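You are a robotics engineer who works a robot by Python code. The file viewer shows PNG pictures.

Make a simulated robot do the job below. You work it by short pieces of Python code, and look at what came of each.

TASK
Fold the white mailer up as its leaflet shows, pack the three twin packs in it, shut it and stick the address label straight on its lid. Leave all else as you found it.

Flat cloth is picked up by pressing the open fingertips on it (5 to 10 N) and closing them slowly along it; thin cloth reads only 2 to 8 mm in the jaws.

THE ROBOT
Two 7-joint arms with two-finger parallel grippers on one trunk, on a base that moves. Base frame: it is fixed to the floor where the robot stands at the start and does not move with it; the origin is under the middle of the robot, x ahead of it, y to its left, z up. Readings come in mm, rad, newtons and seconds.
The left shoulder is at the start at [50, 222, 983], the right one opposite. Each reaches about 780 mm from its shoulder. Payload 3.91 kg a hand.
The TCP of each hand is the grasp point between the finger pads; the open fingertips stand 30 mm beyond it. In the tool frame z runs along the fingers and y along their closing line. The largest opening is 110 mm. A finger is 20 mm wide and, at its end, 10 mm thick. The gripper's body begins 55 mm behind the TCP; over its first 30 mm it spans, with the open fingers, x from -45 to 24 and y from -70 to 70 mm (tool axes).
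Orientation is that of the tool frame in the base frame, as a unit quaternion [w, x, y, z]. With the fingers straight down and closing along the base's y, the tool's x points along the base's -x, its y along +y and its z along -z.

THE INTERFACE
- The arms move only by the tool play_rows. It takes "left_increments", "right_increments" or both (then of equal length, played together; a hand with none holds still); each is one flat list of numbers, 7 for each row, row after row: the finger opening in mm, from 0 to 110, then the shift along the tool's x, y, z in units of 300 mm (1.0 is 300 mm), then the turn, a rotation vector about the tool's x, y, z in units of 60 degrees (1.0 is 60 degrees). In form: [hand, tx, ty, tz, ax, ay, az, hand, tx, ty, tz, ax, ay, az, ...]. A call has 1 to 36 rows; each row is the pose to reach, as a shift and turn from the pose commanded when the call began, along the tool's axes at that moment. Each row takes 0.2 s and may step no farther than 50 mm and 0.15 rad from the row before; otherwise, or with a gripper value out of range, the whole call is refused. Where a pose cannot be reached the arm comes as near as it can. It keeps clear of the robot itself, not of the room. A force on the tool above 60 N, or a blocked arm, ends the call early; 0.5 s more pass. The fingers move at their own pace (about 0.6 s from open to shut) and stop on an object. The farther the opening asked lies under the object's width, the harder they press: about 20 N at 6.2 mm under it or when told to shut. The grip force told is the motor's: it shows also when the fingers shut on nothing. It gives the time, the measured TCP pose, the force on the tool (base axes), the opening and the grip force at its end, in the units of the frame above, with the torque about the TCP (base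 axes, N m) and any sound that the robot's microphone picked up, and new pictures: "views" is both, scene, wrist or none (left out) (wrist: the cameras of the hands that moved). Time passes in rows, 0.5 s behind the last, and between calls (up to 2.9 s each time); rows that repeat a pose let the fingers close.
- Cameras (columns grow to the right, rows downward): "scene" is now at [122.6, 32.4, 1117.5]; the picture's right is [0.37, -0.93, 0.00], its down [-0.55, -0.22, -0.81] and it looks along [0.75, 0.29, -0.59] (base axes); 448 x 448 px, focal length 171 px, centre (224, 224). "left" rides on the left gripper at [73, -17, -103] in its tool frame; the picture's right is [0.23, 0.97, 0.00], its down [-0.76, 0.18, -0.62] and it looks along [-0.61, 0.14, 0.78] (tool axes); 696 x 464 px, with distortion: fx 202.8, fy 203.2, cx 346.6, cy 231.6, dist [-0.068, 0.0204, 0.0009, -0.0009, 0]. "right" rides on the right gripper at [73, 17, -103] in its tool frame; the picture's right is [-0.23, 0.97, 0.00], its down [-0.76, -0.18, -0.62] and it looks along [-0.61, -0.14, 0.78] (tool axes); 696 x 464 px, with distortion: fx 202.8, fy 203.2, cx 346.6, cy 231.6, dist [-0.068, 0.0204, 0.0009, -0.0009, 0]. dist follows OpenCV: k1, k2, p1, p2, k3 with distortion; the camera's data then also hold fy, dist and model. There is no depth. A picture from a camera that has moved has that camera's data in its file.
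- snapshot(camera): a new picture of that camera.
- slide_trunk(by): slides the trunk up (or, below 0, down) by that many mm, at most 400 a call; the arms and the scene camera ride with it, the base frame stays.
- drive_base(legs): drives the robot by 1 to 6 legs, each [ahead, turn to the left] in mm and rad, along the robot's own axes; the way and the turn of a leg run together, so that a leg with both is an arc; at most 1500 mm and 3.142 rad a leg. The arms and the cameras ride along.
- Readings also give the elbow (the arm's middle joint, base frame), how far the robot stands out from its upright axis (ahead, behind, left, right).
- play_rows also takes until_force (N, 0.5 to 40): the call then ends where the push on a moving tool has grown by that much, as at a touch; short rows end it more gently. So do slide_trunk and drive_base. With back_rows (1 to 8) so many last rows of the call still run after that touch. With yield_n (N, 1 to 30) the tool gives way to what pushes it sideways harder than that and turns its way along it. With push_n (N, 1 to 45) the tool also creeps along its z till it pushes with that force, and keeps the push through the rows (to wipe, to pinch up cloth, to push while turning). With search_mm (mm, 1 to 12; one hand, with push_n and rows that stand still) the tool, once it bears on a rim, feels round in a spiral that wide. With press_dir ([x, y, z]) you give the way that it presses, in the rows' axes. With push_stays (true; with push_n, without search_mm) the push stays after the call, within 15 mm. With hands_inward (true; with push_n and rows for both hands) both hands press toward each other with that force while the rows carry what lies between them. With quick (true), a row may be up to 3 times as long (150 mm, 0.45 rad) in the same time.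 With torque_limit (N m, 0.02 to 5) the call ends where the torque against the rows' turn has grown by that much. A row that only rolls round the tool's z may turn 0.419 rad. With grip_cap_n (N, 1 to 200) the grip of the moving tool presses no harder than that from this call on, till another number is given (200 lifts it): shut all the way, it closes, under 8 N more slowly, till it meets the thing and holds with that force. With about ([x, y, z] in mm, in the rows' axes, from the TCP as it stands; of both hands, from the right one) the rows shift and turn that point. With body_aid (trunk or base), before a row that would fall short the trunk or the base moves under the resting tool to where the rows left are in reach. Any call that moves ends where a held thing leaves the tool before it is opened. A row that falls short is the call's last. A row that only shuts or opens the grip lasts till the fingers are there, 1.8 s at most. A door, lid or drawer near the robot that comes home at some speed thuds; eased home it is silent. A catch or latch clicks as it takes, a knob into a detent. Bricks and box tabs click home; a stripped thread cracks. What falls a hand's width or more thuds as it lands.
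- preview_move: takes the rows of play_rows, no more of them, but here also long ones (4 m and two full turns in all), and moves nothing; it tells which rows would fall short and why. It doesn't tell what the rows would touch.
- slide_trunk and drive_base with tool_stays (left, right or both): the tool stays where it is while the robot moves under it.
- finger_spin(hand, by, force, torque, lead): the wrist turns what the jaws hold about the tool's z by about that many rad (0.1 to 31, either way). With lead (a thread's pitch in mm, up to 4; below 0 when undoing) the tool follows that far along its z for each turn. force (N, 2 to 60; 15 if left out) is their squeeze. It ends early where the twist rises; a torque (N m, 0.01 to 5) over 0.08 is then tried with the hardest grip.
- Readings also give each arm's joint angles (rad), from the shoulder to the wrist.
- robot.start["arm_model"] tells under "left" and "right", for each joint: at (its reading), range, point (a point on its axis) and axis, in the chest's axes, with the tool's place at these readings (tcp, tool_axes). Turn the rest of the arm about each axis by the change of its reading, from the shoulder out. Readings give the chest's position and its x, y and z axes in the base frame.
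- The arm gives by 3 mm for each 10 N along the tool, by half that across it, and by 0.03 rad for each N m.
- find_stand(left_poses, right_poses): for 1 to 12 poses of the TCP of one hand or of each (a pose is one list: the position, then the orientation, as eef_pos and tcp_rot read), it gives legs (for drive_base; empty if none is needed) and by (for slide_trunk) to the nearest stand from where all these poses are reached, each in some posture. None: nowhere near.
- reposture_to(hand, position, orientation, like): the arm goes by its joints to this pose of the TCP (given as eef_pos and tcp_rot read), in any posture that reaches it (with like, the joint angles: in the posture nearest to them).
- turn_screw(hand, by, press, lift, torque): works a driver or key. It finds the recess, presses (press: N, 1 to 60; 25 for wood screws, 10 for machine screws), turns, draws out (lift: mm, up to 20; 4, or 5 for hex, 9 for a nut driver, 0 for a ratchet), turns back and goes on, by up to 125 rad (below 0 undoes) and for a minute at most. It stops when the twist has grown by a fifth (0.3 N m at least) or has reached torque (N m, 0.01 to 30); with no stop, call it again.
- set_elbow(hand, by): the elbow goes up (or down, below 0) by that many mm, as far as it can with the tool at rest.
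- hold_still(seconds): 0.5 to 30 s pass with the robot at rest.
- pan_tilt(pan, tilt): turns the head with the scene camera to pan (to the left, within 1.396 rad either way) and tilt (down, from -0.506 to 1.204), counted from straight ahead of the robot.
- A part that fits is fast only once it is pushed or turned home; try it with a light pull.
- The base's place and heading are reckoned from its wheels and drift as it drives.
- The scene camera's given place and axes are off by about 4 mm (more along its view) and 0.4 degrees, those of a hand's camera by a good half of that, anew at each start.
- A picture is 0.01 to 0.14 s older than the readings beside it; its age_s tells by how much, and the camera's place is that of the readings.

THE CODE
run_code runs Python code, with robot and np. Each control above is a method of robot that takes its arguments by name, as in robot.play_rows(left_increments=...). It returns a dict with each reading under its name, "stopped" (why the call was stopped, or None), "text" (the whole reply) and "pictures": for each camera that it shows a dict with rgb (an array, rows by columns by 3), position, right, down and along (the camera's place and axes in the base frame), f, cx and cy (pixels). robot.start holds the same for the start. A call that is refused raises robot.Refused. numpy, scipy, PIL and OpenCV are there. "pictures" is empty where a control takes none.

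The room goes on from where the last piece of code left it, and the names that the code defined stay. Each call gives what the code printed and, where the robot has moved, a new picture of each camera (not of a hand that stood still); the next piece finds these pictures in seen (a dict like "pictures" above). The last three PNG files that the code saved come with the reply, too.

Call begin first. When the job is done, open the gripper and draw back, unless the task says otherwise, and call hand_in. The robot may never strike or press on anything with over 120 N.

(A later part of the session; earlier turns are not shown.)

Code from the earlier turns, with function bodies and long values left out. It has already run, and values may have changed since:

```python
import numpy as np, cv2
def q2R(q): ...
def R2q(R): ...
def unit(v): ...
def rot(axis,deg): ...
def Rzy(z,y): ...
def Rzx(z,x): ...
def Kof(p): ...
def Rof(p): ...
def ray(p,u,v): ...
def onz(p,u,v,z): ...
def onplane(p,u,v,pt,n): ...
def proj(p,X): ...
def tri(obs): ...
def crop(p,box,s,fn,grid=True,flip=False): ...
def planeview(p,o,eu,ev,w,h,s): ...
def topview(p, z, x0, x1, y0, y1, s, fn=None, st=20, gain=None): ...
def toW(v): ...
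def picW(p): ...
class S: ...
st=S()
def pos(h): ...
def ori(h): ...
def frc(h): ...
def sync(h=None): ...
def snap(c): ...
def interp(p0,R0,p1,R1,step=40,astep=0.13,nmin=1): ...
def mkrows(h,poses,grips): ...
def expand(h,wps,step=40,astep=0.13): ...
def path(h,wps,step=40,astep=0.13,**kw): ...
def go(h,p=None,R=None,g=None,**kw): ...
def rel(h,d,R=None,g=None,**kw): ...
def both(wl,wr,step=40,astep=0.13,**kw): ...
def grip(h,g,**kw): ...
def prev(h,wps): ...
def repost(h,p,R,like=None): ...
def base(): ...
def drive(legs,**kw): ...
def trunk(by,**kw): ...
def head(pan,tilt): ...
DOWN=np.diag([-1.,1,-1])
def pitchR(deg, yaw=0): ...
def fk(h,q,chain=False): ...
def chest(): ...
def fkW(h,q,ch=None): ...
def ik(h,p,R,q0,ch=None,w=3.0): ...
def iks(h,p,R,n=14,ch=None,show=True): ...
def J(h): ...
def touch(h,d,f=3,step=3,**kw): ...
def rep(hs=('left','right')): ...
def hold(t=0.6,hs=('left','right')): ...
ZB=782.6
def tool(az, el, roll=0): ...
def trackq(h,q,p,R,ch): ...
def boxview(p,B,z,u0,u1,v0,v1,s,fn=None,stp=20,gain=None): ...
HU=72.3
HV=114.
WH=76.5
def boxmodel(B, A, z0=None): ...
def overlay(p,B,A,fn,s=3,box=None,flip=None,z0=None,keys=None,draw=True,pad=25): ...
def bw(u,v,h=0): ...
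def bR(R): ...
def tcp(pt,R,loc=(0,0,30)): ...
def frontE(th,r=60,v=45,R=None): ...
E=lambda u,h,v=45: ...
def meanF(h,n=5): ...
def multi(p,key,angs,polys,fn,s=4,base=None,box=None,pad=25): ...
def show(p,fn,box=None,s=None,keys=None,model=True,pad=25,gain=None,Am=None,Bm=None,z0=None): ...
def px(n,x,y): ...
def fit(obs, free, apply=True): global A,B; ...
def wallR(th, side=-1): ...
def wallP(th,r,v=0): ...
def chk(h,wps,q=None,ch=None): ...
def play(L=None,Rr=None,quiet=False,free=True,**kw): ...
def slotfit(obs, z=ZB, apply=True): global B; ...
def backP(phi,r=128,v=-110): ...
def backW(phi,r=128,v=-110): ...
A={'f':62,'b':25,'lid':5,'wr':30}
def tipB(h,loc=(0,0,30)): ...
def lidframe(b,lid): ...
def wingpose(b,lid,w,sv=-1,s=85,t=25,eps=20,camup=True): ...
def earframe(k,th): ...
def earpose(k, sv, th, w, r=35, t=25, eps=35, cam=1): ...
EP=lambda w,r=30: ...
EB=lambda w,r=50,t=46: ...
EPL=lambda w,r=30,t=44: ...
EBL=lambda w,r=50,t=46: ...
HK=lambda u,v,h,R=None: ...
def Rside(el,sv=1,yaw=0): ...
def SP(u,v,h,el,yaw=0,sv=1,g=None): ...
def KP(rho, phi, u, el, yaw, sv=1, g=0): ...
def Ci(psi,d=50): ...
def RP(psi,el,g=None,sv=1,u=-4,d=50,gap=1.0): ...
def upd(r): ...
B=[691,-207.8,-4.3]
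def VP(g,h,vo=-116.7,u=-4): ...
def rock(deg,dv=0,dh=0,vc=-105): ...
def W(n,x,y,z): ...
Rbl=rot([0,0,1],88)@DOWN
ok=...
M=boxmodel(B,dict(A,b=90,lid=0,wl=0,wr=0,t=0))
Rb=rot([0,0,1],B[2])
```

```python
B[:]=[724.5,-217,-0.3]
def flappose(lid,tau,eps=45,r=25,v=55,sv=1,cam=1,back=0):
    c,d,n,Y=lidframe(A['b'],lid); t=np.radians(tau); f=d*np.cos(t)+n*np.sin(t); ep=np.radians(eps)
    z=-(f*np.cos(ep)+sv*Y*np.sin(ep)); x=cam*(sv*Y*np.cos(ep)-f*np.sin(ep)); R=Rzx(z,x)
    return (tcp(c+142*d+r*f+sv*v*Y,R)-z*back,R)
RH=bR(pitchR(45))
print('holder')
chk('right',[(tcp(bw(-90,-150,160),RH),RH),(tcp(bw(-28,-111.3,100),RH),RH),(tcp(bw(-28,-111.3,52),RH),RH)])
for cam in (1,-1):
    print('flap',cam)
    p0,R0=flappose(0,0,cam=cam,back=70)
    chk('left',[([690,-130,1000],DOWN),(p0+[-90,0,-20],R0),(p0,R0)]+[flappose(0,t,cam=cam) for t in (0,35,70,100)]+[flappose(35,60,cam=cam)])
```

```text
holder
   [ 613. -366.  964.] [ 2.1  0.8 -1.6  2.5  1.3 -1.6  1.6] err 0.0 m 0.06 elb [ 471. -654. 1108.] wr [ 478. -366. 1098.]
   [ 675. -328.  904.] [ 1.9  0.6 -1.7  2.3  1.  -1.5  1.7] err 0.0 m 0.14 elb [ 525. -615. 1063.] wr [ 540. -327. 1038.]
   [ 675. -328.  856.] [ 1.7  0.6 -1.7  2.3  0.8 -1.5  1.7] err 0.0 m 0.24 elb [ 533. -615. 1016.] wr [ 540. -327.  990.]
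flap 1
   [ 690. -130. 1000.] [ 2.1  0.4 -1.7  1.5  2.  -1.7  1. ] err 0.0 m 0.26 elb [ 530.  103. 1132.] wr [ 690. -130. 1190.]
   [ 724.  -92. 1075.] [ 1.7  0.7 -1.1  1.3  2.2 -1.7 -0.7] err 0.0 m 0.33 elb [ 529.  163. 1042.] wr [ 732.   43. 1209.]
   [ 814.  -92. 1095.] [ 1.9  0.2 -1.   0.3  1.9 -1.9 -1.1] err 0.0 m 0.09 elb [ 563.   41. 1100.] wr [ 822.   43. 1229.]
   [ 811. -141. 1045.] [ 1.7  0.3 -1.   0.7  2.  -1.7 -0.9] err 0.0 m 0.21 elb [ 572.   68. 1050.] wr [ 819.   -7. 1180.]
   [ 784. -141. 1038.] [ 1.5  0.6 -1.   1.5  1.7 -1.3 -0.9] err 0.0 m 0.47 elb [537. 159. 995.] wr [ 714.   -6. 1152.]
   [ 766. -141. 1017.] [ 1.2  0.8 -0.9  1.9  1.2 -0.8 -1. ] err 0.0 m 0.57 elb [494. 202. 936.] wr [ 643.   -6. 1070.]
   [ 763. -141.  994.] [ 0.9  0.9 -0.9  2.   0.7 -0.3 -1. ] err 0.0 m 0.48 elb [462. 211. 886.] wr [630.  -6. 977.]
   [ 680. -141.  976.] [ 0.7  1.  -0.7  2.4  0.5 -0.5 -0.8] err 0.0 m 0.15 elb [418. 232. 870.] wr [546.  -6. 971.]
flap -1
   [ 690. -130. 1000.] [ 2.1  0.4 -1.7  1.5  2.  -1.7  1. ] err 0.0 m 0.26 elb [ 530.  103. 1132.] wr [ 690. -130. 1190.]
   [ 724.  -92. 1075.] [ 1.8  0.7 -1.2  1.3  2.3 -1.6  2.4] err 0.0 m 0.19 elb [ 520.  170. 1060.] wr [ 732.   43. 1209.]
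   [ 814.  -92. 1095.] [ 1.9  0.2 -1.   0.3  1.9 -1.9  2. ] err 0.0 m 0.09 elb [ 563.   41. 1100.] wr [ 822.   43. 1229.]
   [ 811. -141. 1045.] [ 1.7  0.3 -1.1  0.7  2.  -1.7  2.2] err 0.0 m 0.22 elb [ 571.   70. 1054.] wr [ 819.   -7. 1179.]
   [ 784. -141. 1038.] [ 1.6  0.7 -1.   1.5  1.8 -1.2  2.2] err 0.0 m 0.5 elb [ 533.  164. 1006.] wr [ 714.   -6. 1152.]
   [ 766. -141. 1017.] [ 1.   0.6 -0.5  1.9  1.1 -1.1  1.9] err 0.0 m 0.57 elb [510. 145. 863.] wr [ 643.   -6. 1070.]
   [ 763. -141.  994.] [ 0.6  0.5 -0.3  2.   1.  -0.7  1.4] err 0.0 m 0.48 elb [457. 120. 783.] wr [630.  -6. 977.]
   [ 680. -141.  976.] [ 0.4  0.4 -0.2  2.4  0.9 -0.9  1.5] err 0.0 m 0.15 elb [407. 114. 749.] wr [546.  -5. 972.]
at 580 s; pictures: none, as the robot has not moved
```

```python
def WP(lid,w,sv,eps=35,s=100,t=25,camup=True,back=0):
    p,R=wingpose(A['b'],lid,w,sv,s,t,eps,camup); return (p-R[:,2]*back,R)
for cu in (True,False):
    for h,sv in (('left',1),('right',-1)):
        print(h,'camup',cu)
        p0,R0=WP(0,0,sv,camup=cu,back=60)
        mid=rot([0,0,1],sv*(90 if cu else -90))@DOWN
        chk(h,[(p0+[-120,0,0],rot([0,0,1],sv*(45 if cu else -45))@DOWN),(p0+[-120,0,0],mid),(p0+[-100,0,0],R0),(p0,R0)]+[WP(0,w,sv,camup=cu) for w in (0,45,94)]+[WP(l,94,sv,camup=cu) for l in (20,40,57)]+[WP(57,88,sv,camup=cu,back=60)])
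```

```text
left camup True
   [ 690.  -17. 1009.] [ 2.2  0.7 -1.8  1.5  2.  -1.8  1.6] err 0.0 m 0.2 elb [ 487.  174. 1124.] wr [ 690.  -17. 1199.]
   [ 690.  -17. 1009.] [ 2.2  0.7 -1.8  1.5  2.  -1.8  2.4] err 0.0 m 0.21 elb [ 483.  173. 1131.] wr [ 690.  -17. 1199.]
   [ 710.  -17. 1009.] [ 1.5  1.  -1.   1.4  2.3 -1.6  2.2] err 0.0 m 0.29 elb [476. 226. 984.] wr [ 716.  139. 1118.]
   [ 810.  -17. 1009.] [ 1.6  0.6 -1.   0.7  2.1 -1.8  2. ] err 0.0 m 0.23 elb [ 548.  140. 1011.] wr [ 816.  139. 1118.]
   [808. -66. 974.] [ 1.5  0.6 -0.9  0.9  2.1 -1.6  2.1] err 0.0 m 0.37 elb [549. 138. 980.] wr [ 814.   90. 1083.]
   [773. -80. 976.] [ 2.2  0.9 -2.1  1.8  2.  -0.6  3. ] err 38.1 m 0.0 elb [ 452.  220. 1099.] wr [ 669.   31. 1091.]
   [ 758. -119.  977.] [ 0.8 -0.4 -0.1  2.  -0.6 -1.9  3. ] err 57.4 m 0.0 elb [ 503. -125.  823.] wr [ 614. -117. 1090.]
   [ 720. -118.  955.] [ 0.4 -0.4 -0.3  2.3 -0.6 -1.5  3. ] err 62.0 m 0.0 elb [ 410. -128.  750.] wr [ 543. -122. 1007.]
   [ 691. -118.  921.] [-0.1 -0.4 -0.3  2.4 -0.5 -0.7  3. ] err 54.7 m 0.0 elb [ 277. -128.  722.] wr [ 501. -122.  905.]
   [ 677. -118.  886.] [-0.3 -0.4 -0.2  2.2  0.7 -0.1  2. ] err 37.8 m 0.01 elb [ 219. -125.  729.] wr [ 495. -118.  815.]
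   [ 621. -111.  867.] [-0.2  0.4 -0.6  2.4  1.7  0.7  1.3] err 0.0 m 0.16 elb [244.  86. 714.] wr [ 441. -105.  805.]
right camup True
   [ 688. -418. 1009.] [ 2.2  0.7 -1.7  1.5  2.  -1.8  1.6] err 0.0 m 0.21 elb [ 492. -619. 1128.] wr [ 688. -418. 1199.]
   [ 688. -418. 1009.] [ 2.2  0.7 -1.8  1.5  2.1 -1.8  2.4] err 0.0 m 0.23 elb [ 487. -617. 1137.] wr [ 688. -418. 1199.]
   [ 708. -418. 1009.] [ 1.5  0.9 -1.   1.5  2.3 -1.5  2.3] err 0.0 m 0.32 elb [ 479. -677.  983.] wr [ 712. -574. 1118.]
   [ 808. -418. 1009.] [ 1.6  0.5 -1.   0.8  2.1 -1.7  2. ] err 0.0 m 0.28 elb [ 547. -594. 1006.] wr [ 812. -574. 1118.]
   [ 806. -369.  974.] [ 1.5  0.5 -0.9  1.   2.  -1.6  2.1] err 0.0 m 0.41 elb [ 550. -588.  978.] wr [ 811. -525. 1083.]
   [ 771. -354.  976.] [ 1.8  0.9 -1.5  1.8  1.6 -0.8  3. ] err 97.8 m 0.0 elb [ 477. -675. 1040.] wr [ 666. -464. 1091.]
   [ 757. -316.  977.] [ 0.8 -0.4 -0.2  1.9 -0.6 -1.9  3. ] err 97.6 m 0.0 elb [ 500. -334.  823.] wr [ 618. -325. 1086.]
   [ 719. -316.  955.] [ 0.4 -0.4 -0.4  2.2 -0.7 -1.4  3. ] err 99.5 m 0.0 elb [ 404. -330.  748.] wr [ 544. -314. 1000.]
   [ 690. -315.  921.] [-0.1 -0.4 -0.4  2.3 -0.6 -0.7  3. ] err 96.5 m 0.0 elb [ 265. -328.  723.] wr [ 498. -314.  893.]
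   [ 676. -315.  886.] [-0.3 -0.4 -0.3  2.2  1.3  0.   1.3] err 51.1 m 0.01 elb [ 214. -330.  731.] wr [ 491. -316.  809.]
   [ 620. -322.  867.] [-0.1  0.3 -0.8  2.3  1.7  0.8  1.3] err 0.0 m 0.21 elb [ 267. -537.  709.] wr [ 440. -326.  805.]
left camup False
   [ 690.  -17. 1009.] [ 2.2  0.7 -1.7  1.5  2.  -1.8  0. ] err 0.0 m 0.2 elb [ 487.  175. 1123.] wr [ 690.  -17. 1199.]
   [ 690.  -17. 1009.] [ 2.2  0.7 -1.7  1.5  2.  -1.8 -0.7] err 0.0 m 0.2 elb [ 487.  175. 1123.] wr [ 690.  -17. 1199.]
   [ 710.  -17. 1009.] [ 1.4  0.9 -0.8  1.4  2.2 -1.6 -0.8] err 0.0 m 0.25 elb [484. 217. 966.] wr [ 716.  139. 1118.]
   [ 810.  -17. 1009.] [ 1.6  0.6 -0.9  0.7  2.1 -1.8 -1.1] err 0.0 m 0.22 elb [ 549.  138. 1009.] wr [ 816.  139. 1118.]
   [808. -66. 974.] [ 1.5  0.6 -0.9  0.9  2.  -1.7 -1.1] err 0.0 m 0.35 elb [550. 135. 975.] wr [ 814.   90. 1083.]
   [773. -80. 976.] [ 1.4  0.9 -1.   1.8  1.5 -1.1  0.1] err 0.0 m 0.58 elb [486. 216. 966.] wr [ 669.   30. 1091.]
   [ 758. -119.  977.] [ 1.9  0.6 -1.6  2.   1.  -1.5  1.4] err 0.0 m 0.51 elb [ 530.  148. 1077.] wr [ 609. -129. 1094.]
   [ 720. -118.  955.] [ 1.6  0.7 -1.6  2.3  0.4 -1.7  1.6] err 0.0 m 0.23 elb [ 535.  160. 1012.] wr [ 539. -128. 1014.]
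   [ 691. -118.  921.] [ 0.3  0.2 -0.7  2.4 -0.7 -1.2  0.7] err 0.0 m 0.14 elb [384.  46. 716.] wr [ 502. -128.  915.]
   [ 677. -118.  886.] [ 0.1  0.4 -0.8  2.2 -1.3 -0.9  1.3] err 0.0 m 0.29 elb [337.  84. 714.] wr [ 498. -128.  825.]
   [ 621. -111.  867.] [-0.   0.5 -0.8  2.4 -1.4 -0.9  1.4] err 0.0 m 0.16 elb [292. 131. 729.] wr [ 441. -105.  805.]
right camup False
   [ 688. -418. 1009.] [ 2.2  0.7 -1.7  1.5  2.  -1.8  0.1] err 0.0 m 0.21 elb [ 493. -619. 1127.] wr [ 688. -418. 1199.]
   [ 688. -418. 1009.] [ 2.2  0.7 -1.7  1.5  2.  -1.8 -0.7] err 0.0 m 0.21 elb [ 493. -619. 1127.] wr [ 688. -418. 1199.]
   [ 708. -418. 1009.] [ 1.3  0.9 -0.8  1.5  2.2 -1.6 -0.8] err 0.0 m 0.27 elb [ 488. -667.  962.] wr [ 712. -574. 1118.]
   [ 808. -418. 1009.] [ 1.6  0.5 -0.9  0.8  2.  -1.7 -1.1] err 0.0 m 0.27 elb [ 548. -592. 1003.] wr [ 812. -574. 1118.]
   [ 806. -369.  974.] [ 1.4  0.5 -0.9  1.   2.  -1.6 -1. ] err 0.0 m 0.39 elb [ 551. -584.  972.] wr [ 811. -525. 1083.]
   [ 771. -354.  976.] [ 1.4  0.8 -1.   1.8  1.4 -1.1  0.2] err 0.0 m 0.62 elb [ 494. -662.  970.] wr [ 666. -464. 1091.]
   [ 757. -316.  977.] [ 1.9  0.5 -1.6  1.9  1.  -1.5  1.5] err 0.0 m 0.52 elb [ 536. -584. 1087.] wr [ 608. -304. 1094.]
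   [ 719. -316.  955.] [ 1.7  0.6 -1.6  2.2  0.4 -1.7  1.7] err 0.0 m 0.28 elb [ 545. -592. 1032.] wr [ 538. -304. 1014.]
   [ 690. -315.  921.] [ 0.3  0.2 -0.8  2.3 -0.8 -1.3  0.8] err 0.0 m 0.2 elb [ 392. -484.  718.] wr [ 501. -304.  915.]
   [ 676. -315.  886.] [ 0.2  0.3 -0.9  2.2 -1.3 -1.   1.3] err 0.0 m 0.34 elb [ 349. -525.  712.] wr [ 497. -304.  825.]
   [ 620. -322.  867.] [ 0.   0.4 -0.9  2.3 -1.4 -1.   1.3] err 0.0 m 0.21 elb [ 299. -563.  718.] wr [ 440. -327.  805.]
at 580 s; pictures: none, as the robot has not moved
```

```python
RH=bR(pitchR(45))
path('right',[([620,-420,980],pitchR(65),36.),(tcp(bw(-45,-111.3,125),RH),RH,36.),(tcp(bw(-28,-111.3,100),RH),RH,36.)],step=25,astep=0.1) if False else None
p0,R0=flappose(0.4,0)
Yb=rot([0,0,1],B[2])[:,1]; Xb=rot([0,0,1],B[2])[:,0]
path('left',[([690,-150,990],DOWN,40.),(p0+Yb*75+[-90,0,0],R0,34.),(p0+Yb*75,R0,34.)],step=25,astep=0.11)
path('right',[([620,-420,980],pitchR(65),36.),(tcp(bw(-45,-111.3,125),RH),RH,36.),(tcp(bw(-28,-111.3,100),RH),RH,36.)],step=25,astep=0.1)
snap('left');snap('right');snap('scene')
show(st.pics['left'],'l.png',model=True)
show(st.pics['right'],'r.png',model=True)
show(st.pics['scene'],'s.png',model=True)
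```

```text
L p [ 809.5  -66.1 1044. ] z [-0.04 -0.71 -0.71] y [ 1.   -0.   -0.05] F [ 0.3 -0.3  0.5] w 33.7 g 0.1 q [ 1.8  0.5 -1.3  0.7  2.2 -1.7 -1.1]
R p [ 673.3 -328.6  904.2] z [ 0.71 -0.   -0.71] y [ 0.01  1.   -0.  ] F [-0.7  0.   0.1] w 35.7 g 0.0 q [ 1.8  0.6 -1.7  2.3  1.  -1.5  1.7]
at 589 s; pictures: scene, right, left, l.png, r.png, s.png
```

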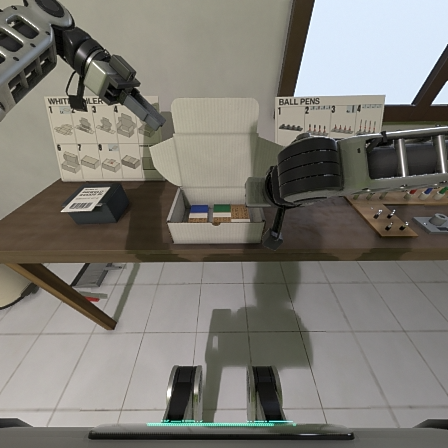

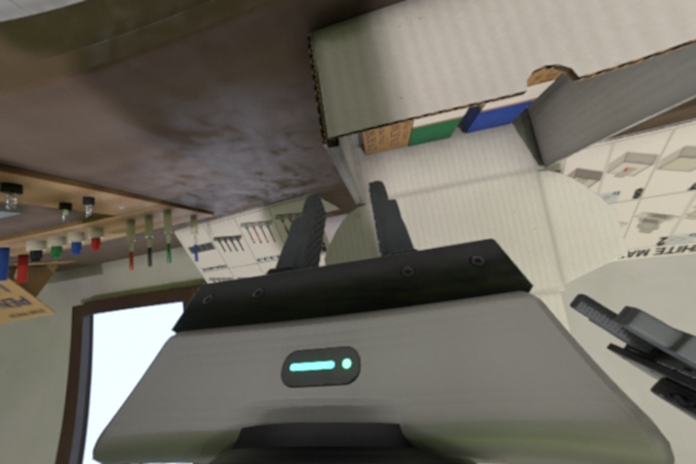

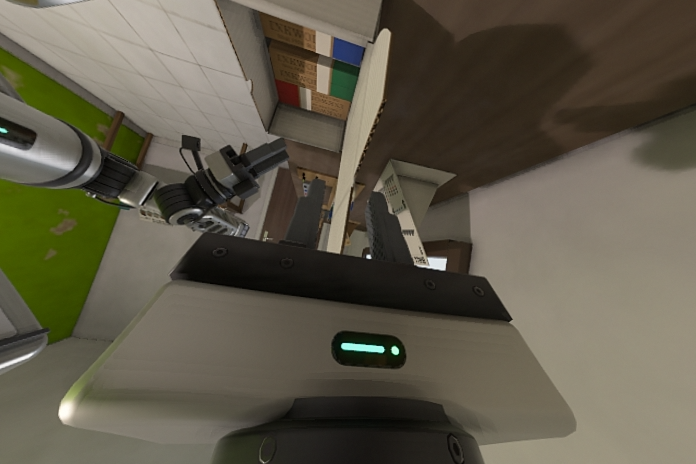

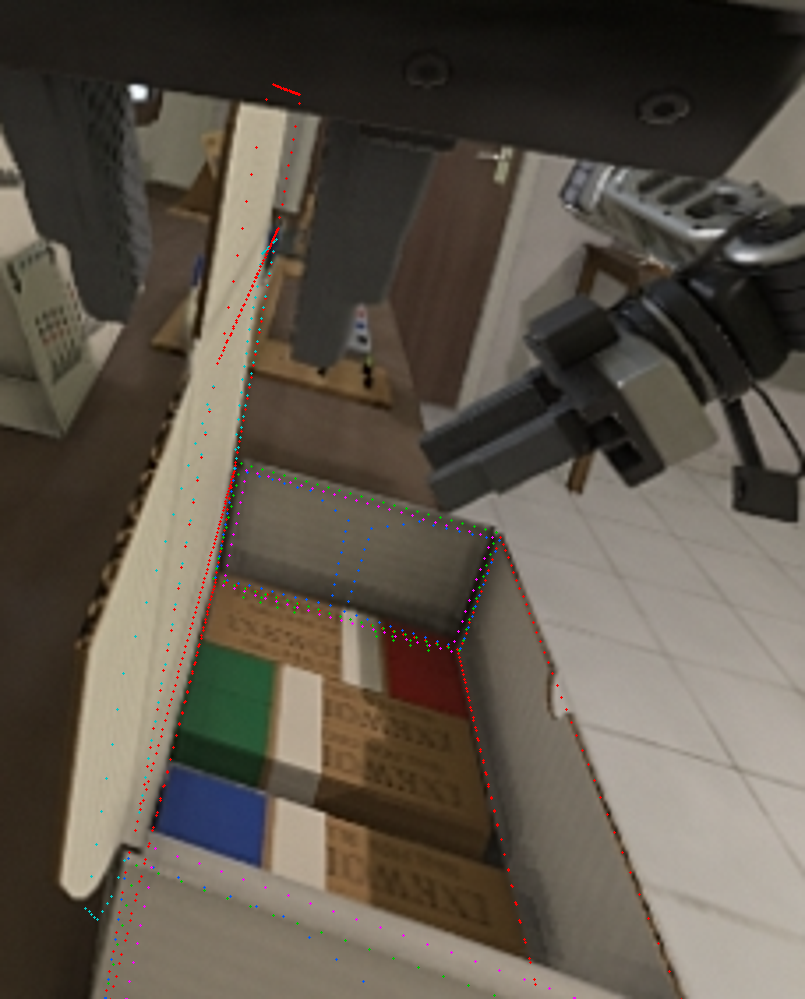

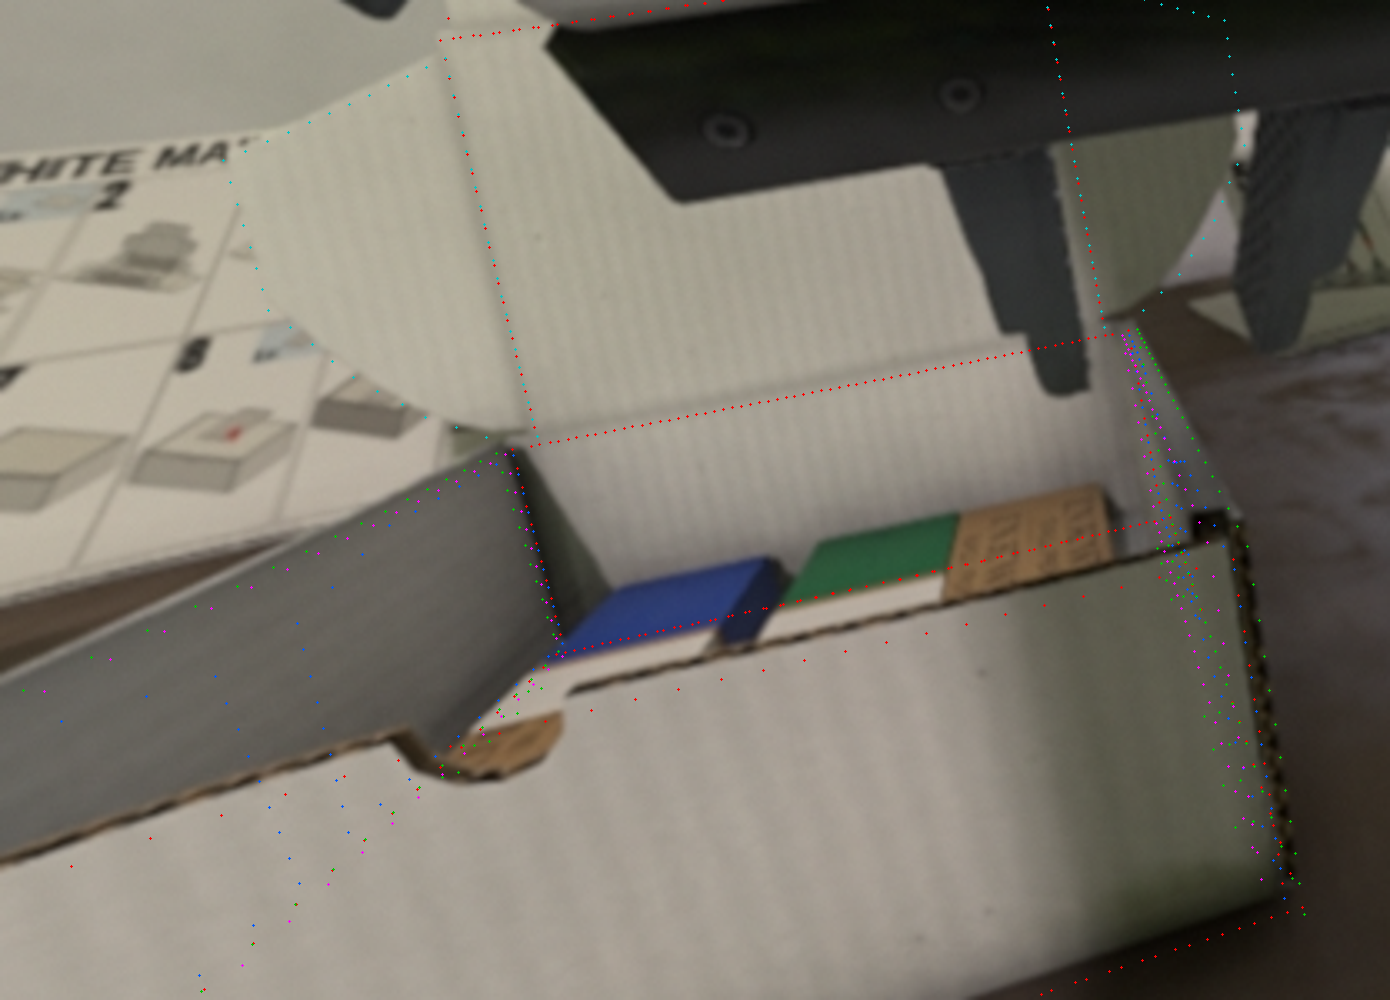

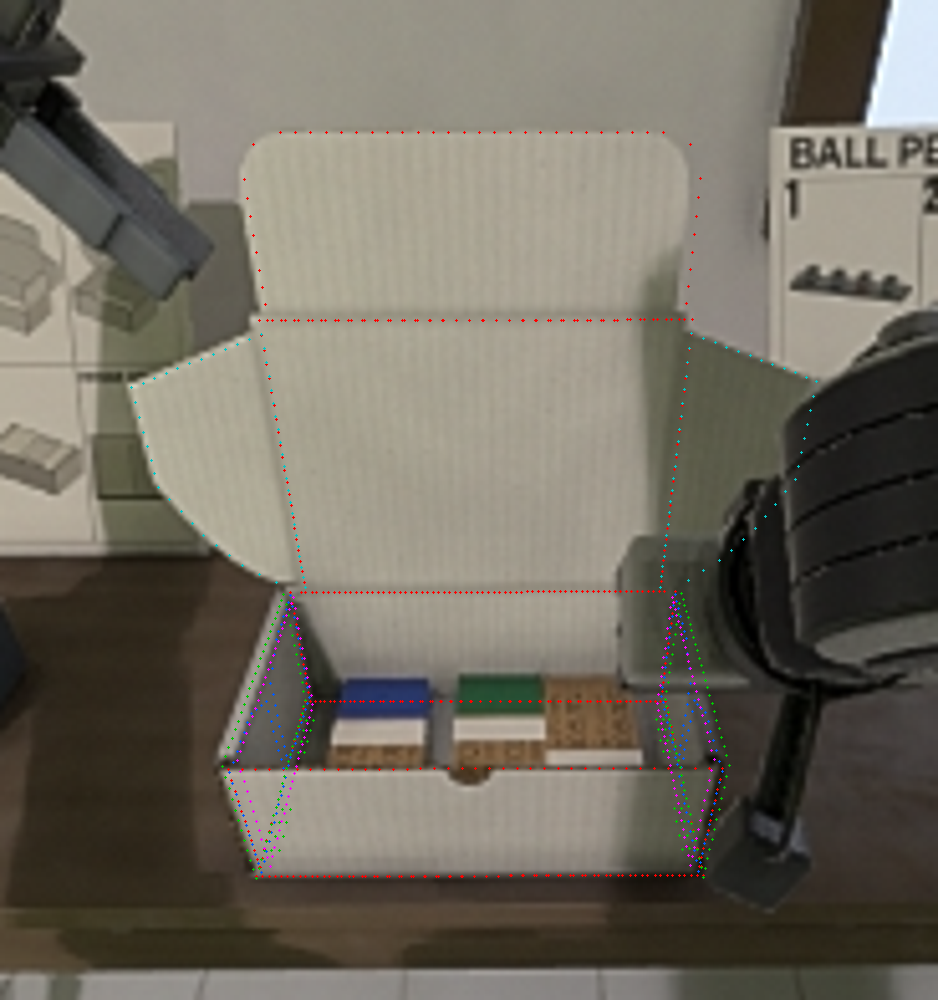

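```python
B[:]=[725.5,-216.5,-0.3]; A['lid']=-0.4
ok=path('right',[(tcp(bw(-27,-111.3,80),RH),RH,34.),(tcp(bw(-27,-111.3,54),RH),RH,34.)],step=5,until_force=4)
print(ok)
if ok:
    grip('right',0)
    p0,R0=flappose(A['lid'],0)
    ok=path('left',[(p0+Yb*70,R0,34.),(p0,R0,34.)],step=5,until_force=3)
    print(ok)
    if ok:
        grip('left',0)
        hold(0.8)
snap('left');snap('scene')
show(st.pics['left'],'l.png',model=True)
show(st.pics['scene'],'s.png',model=True)
```

```text
R p [ 678.9 -328.1  857.8] z [ 0.71 -0.   -0.71] y [ 0.01  1.   -0.  ] F [-0.   0.3 -0.2] w 34.4 g 0.0 q [ 1.7  0.6 -1.8  2.3  0.8 -1.5  1.7]
True
R p [ 678.8 -327.9  857.9] z [ 0.71 -0.   -0.7 ] y [0.01 1.   0.  ] F [ 0.1  0.8 -1.2] w 9.1 g 19.8 q [ 1.7  0.6 -1.8  2.3  0.8 -1.5  1.7]
L p [ 813.9 -138.4 1046.8] z [-0.04 -0.71 -0.71] y [ 1.   -0.   -0.05] F [-0.9 -1.5 -0.2] w 33.7 g 0.1 q [ 1.8  0.3 -1.3  0.7  2.2 -1.6 -1. ]
True
L p [ 813.9 -138.3 1046.9] z [-0.04 -0.71 -0.71] y [ 1.   -0.   -0.05] F [-0.6  0.4 -0.5] w 2.5 g 20.5 q [ 1.8  0.3 -1.3  0.7  2.2 -1.6 -1. ]
L p [ 814.  -138.3 1046.9] z [-0.04 -0.71 -0.71] y [ 1.   -0.   -0.06] F [0.6 0.1 1. ] w 2.5 g 19.7 q [ 1.8  0.3 -1.3  0.7  2.2 -1.6 -1. ]
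R p [ 678.7 -327.9  857.9] z [ 0.71 -0.   -0.71] y [0. 1. 0.] F [-0.6  0.2 -0.6] w 9.1 g 20.0 q [ 1.7  0.6 -1.8  2.3  0.8 -1.5  1.7]
at 598 s; pictures: scene, right, left, l.png, s.png
```

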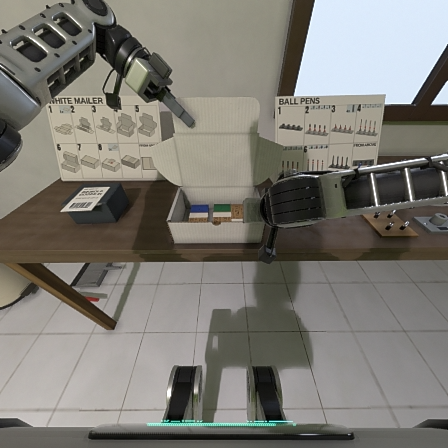

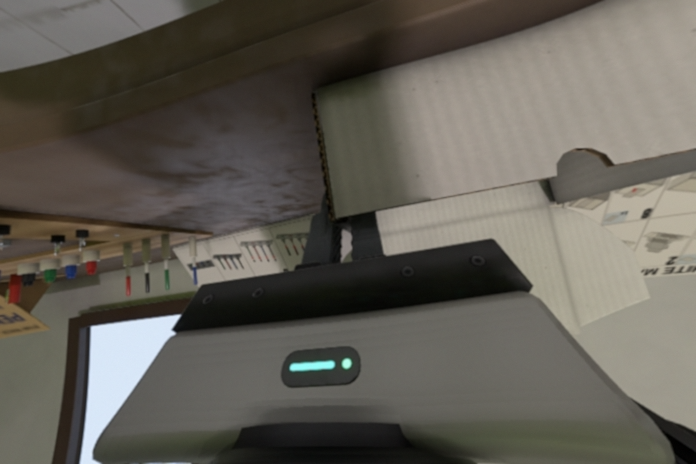

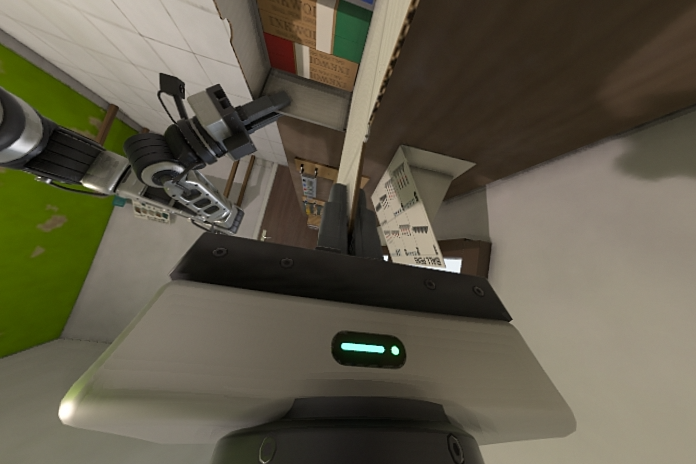

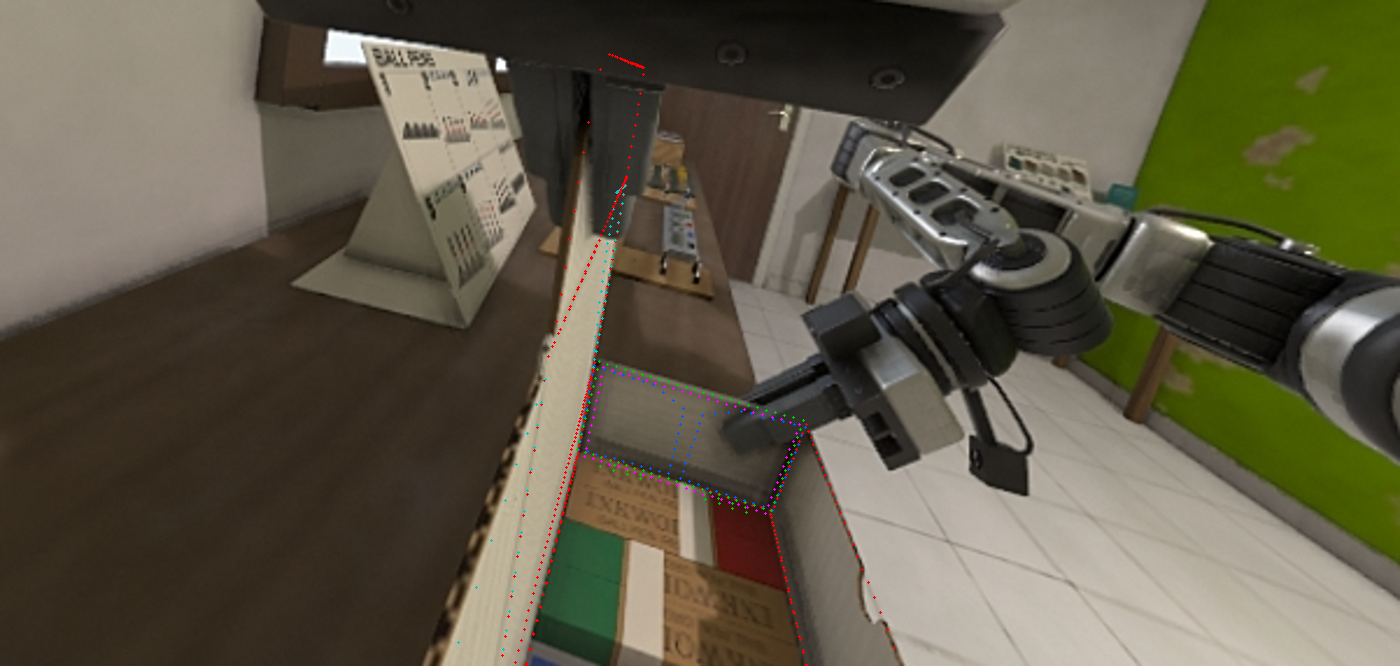

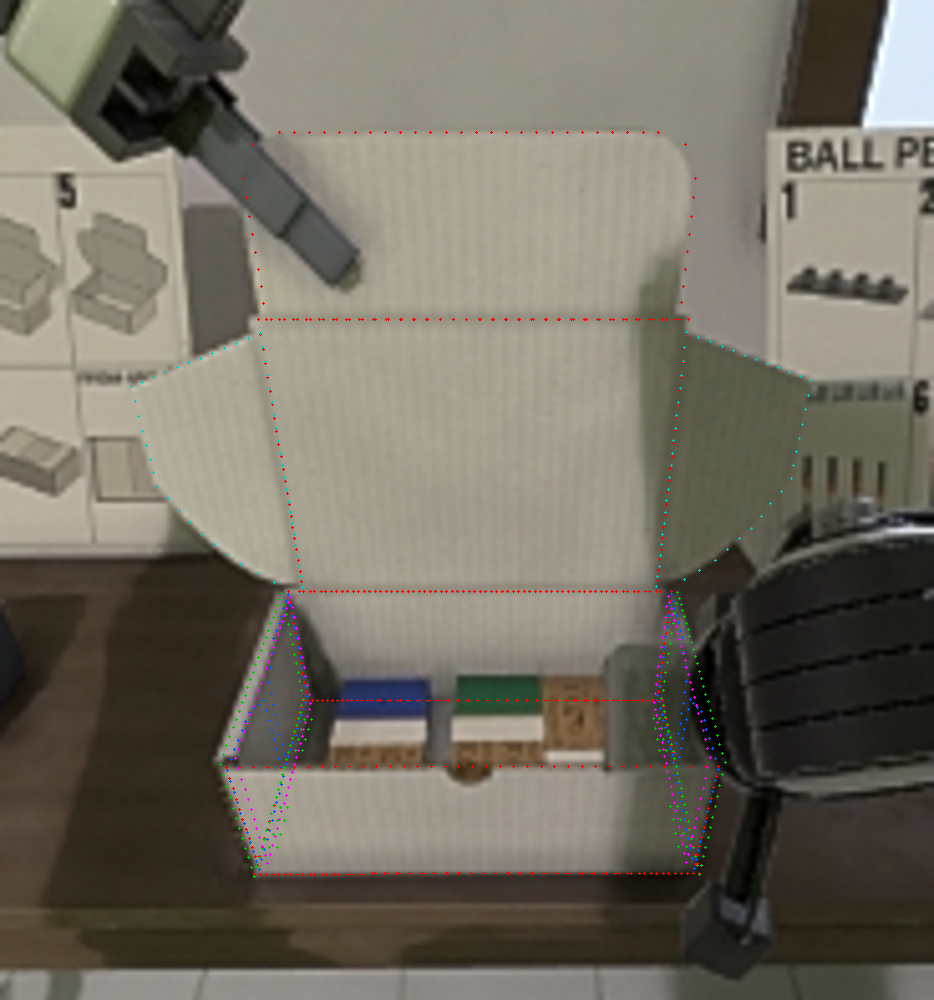

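```python
RWB=rot([0,0,1],-np.degrees(0.30))
def trq(h): return RWB@np.array(st.r[h+'_ft_torque'])
def mom(h,pt,ax): return float((trq(h)+np.cross((pos(h)-pt)/1000,frc(h)))@ax)
def tuckpt(lid): 
    c,d,n,Y=lidframe(A['b'],lid); return c+142*d
prevt=0
for t in (8,16,26,40,60,80,95):
    ok=path('left',[flappose(A['lid'],x) for x in np.linspace(prevt,t,max(2,int((t-prevt)/5)+1))[1:]],step=6,astep=0.06,free=False); prevt=t
    print('tau',t,'M',round(mom('left',tuckpt(A['lid']),Yb),3),'FR',frc('right').round(1))
    if not ok: break
A['t']=prevt
snap('left');snap('scene')
show(st.pics['left'],'l.png',model=True)
show(st.pics['scene'],'s.png',model=True)
```

```text
L p [ 804.5 -139.7 1047.3] z [ 0.05 -0.71 -0.71] y [ 1.   -0.01  0.08] F [-0.7  1.8  1.4] w 2.5 g 19.9 q [ 1.8  0.5 -1.3  0.9  2.2 -1.5 -1. ]
tau 8 M 0.102 FR [-0.1 -0.5 -0.1]
L p [ 799.4 -140.5 1045.6] z [ 0.14 -0.71 -0.69] y [ 0.98 -0.01  0.21] F [-1.6 -1.3 -0.5] w 2.5 g 20.2 q [ 1.8  0.6 -1.3  1.1  2.1 -1.4 -1. ]
tau 16 M 0.173 FR [ 1.3  0.4 -0.3]
L p [ 792.4 -140.9 1043.9] z [ 0.26 -0.71 -0.66] y [ 0.93 -0.01  0.37] F [-2.  -0.3  2.7] w 2.5 g 20.0 q [ 1.8  0.6 -1.3  1.3  2.  -1.2 -1. ]
tau 26 M 0.248 FR [ 1.7  0.4 -0.3]
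L p [ 784.  -139.3 1038.3] z [ 0.41 -0.71 -0.57] y [ 0.81 -0.01  0.59] F [-1.3  1.8  3. ] w 2.5 g 19.3 q [ 1.8  0.8 -1.3  1.6  1.9 -1.  -1. ]
tau 40 M 0.278 FR [ 1.2 -0.5  1. ]
L p [ 772.6 -139.9 1027.6] z [ 0.59 -0.71 -0.39] y [ 0.55 -0.    0.84] F [-1.4  0.8  4.4] w 2.5 g 20.1 q [ 1.7  0.9 -1.4  1.8  1.6 -0.7 -1. ]
tau 60 M 0.185 FR [ 1.4  0.3 -0.1]
L p [ 764.9 -139.4 1013.7] z [ 0.68 -0.71 -0.16] y [ 0.23 -0.    0.97] F [-0.7  2.   5.5] w 2.5 g 19.6 q [ 1.5  1.  -1.3  2.   1.  -0.4 -0.8]
tau 80 M 0.239 FR [ 1.3 -0.2  0.2]
L p [ 765.3 -141.  1003.3] z [ 0.7  -0.71  0.03] y [-0.04  0.    1.  ] F [-0.6  2.2  6.3] w 2.5 g 20.0 q [ 1.2  1.  -1.1  2.   0.5 -0.3 -0.7]
tau 95 M 0.201 FR [ 0.4 -0.8 -0.5]
at 608 s; pictures: scene, left, l.png, s.png
```

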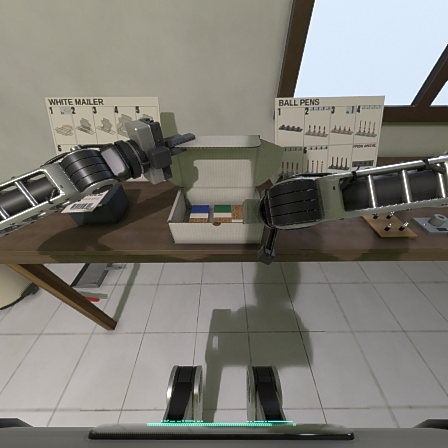

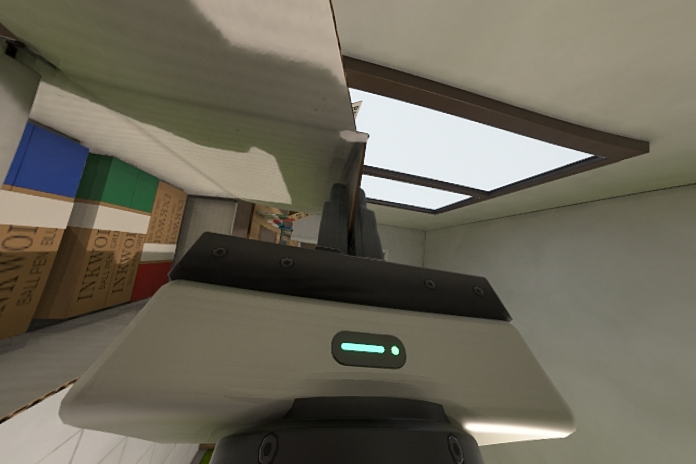

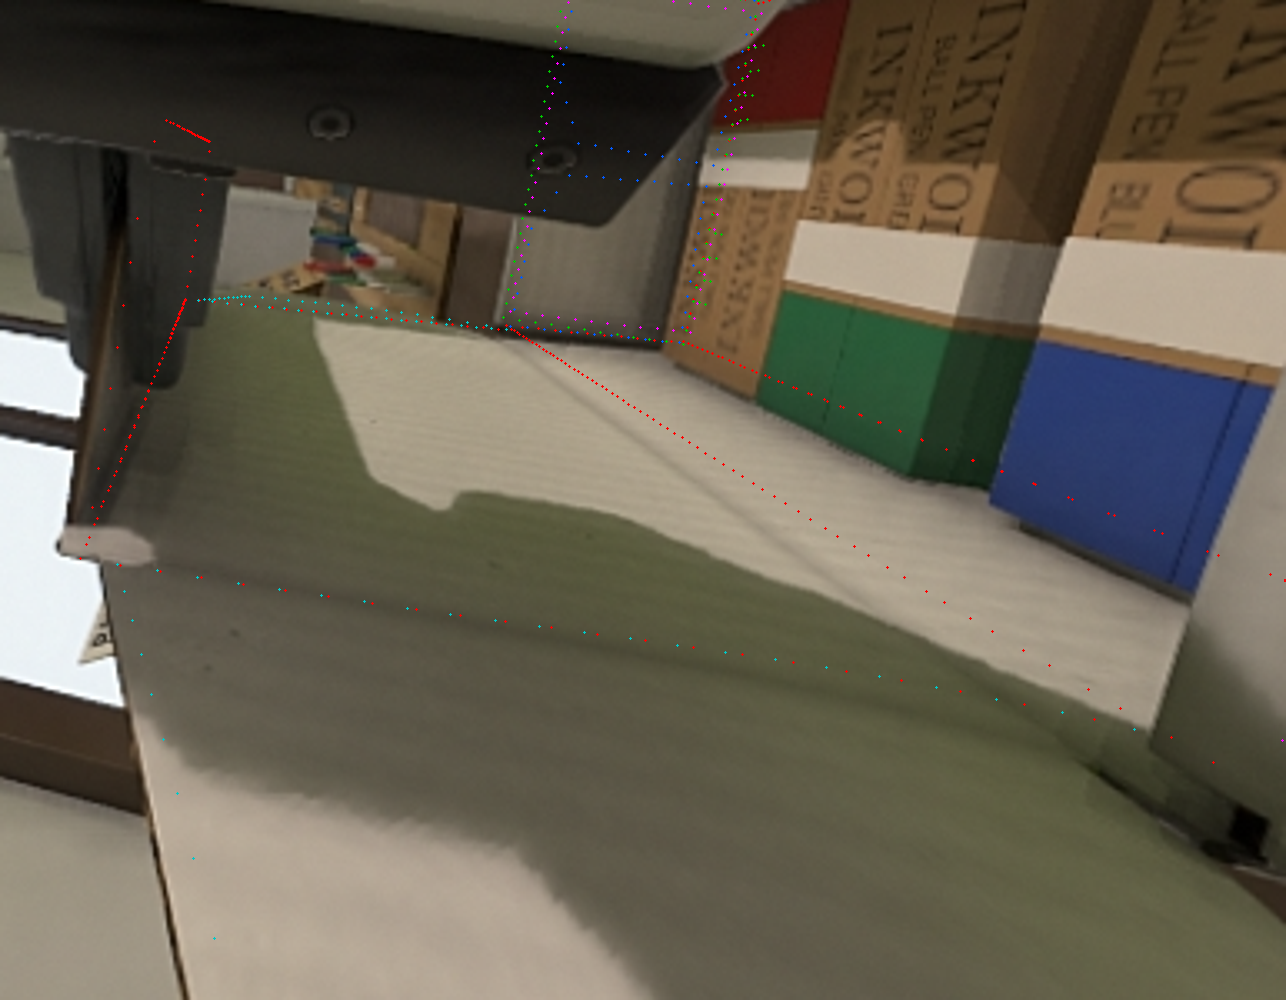

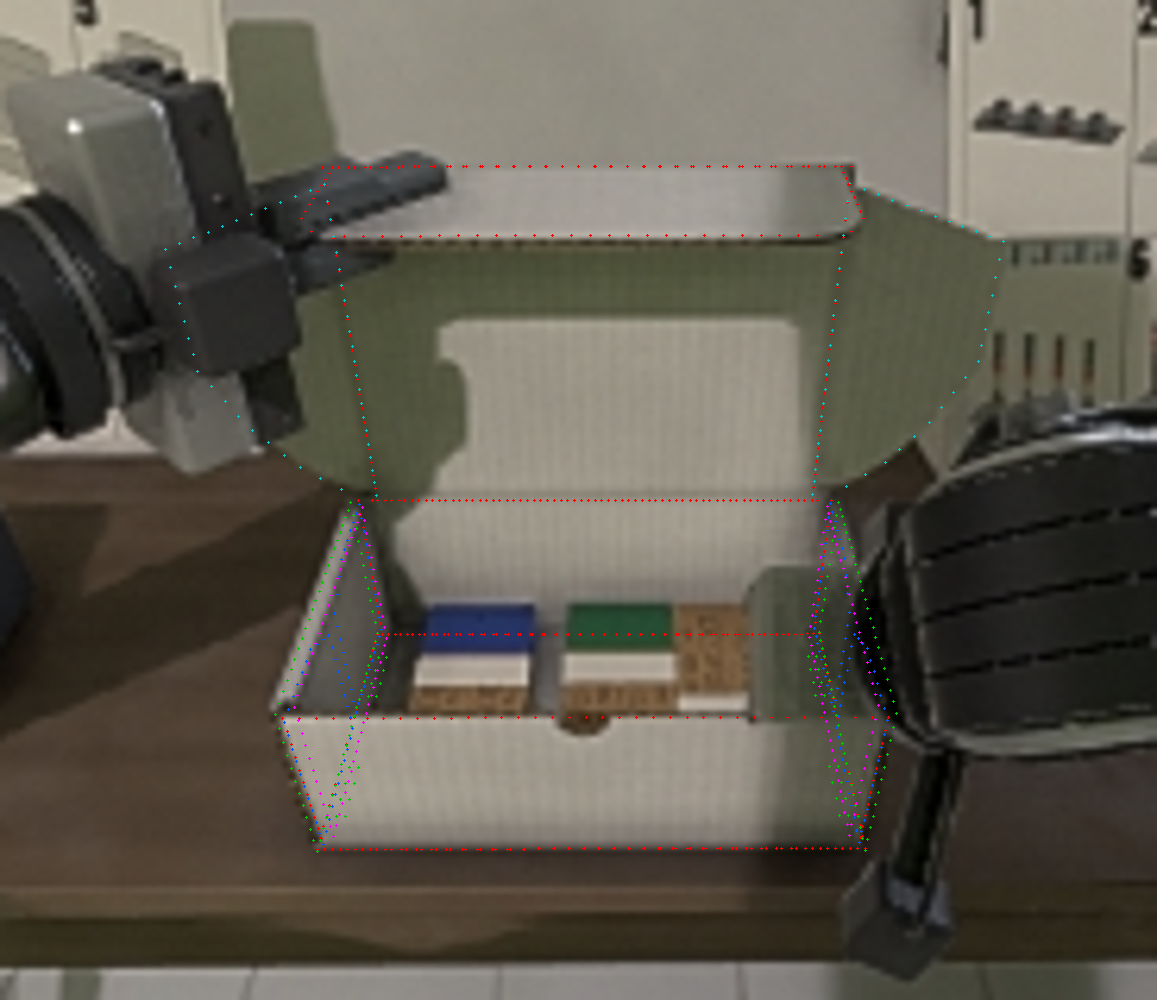

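```python
for t in (80,68,58):
    ok=path('left',[flappose(A['lid'],x) for x in np.linspace(prevt,t,4)[1:]],step=6,astep=0.06,free=False); prevt=t
    print('tau',t,'M',round(mom('left',tuckpt(A['lid']),Yb),3))
grip('left',26)
p0,R0=flappose(A['lid'],58)
path('left',[(p0+Yb*75+np.array([-8,0,5]),R0,26.)],step=10)
A['t']=57
snap('left');snap('scene');snap('right')
show(st.pics['left'],'l.png',model=True)
show(st.pics['scene'],'s.png',model=True)
```

```text
L p [ 764.2 -140.7 1013.8] z [ 0.69 -0.71 -0.15] y [0.22 0.   0.98] F [-0.6 -1.1  5.8] w 2.5 g 19.7 q [ 1.6  1.  -1.4  2.   1.  -0.4 -0.8]
tau 80 M 0.089
L p [ 769.8 -140.4 1021.4] z [ 0.64 -0.71 -0.29] y [ 0.42 -0.    0.91] F [-0.5  0.9  4.9] w 2.5 g 20.3 q [ 1.7  0.9 -1.5  1.9  1.4 -0.5 -0.9]
tau 68 M 0.03
L p [ 773.3 -140.6 1028.6] z [ 0.57 -0.71 -0.4 ] y [ 0.57 -0.    0.82] F [ 0.7 -0.9  4.6] w 2.5 g 20.2 q [ 1.7  0.9 -1.4  1.8  1.7 -0.7 -1. ]
tau 58 M 0.027
L p [ 775.1 -140.9 1027.7] z [ 0.57 -0.71 -0.41] y [ 0.57 -0.    0.82] F [-0.1 -0.7  1. ] w 25.7 g 0.1 q [ 1.7  0.9 -1.4  1.8  1.7 -0.7 -1. ]
L p [ 765.5  -64.4 1030. ] z [ 0.57 -0.71 -0.41] y [ 0.58 -0.    0.81] F [ 0.5 -0.1  0.3] w 25.7 g 0.0 q [ 1.7  1.1 -1.3  1.8  1.9 -0.8 -1.3]
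at 616 s; pictures: scene, left, l.png, s.png
```

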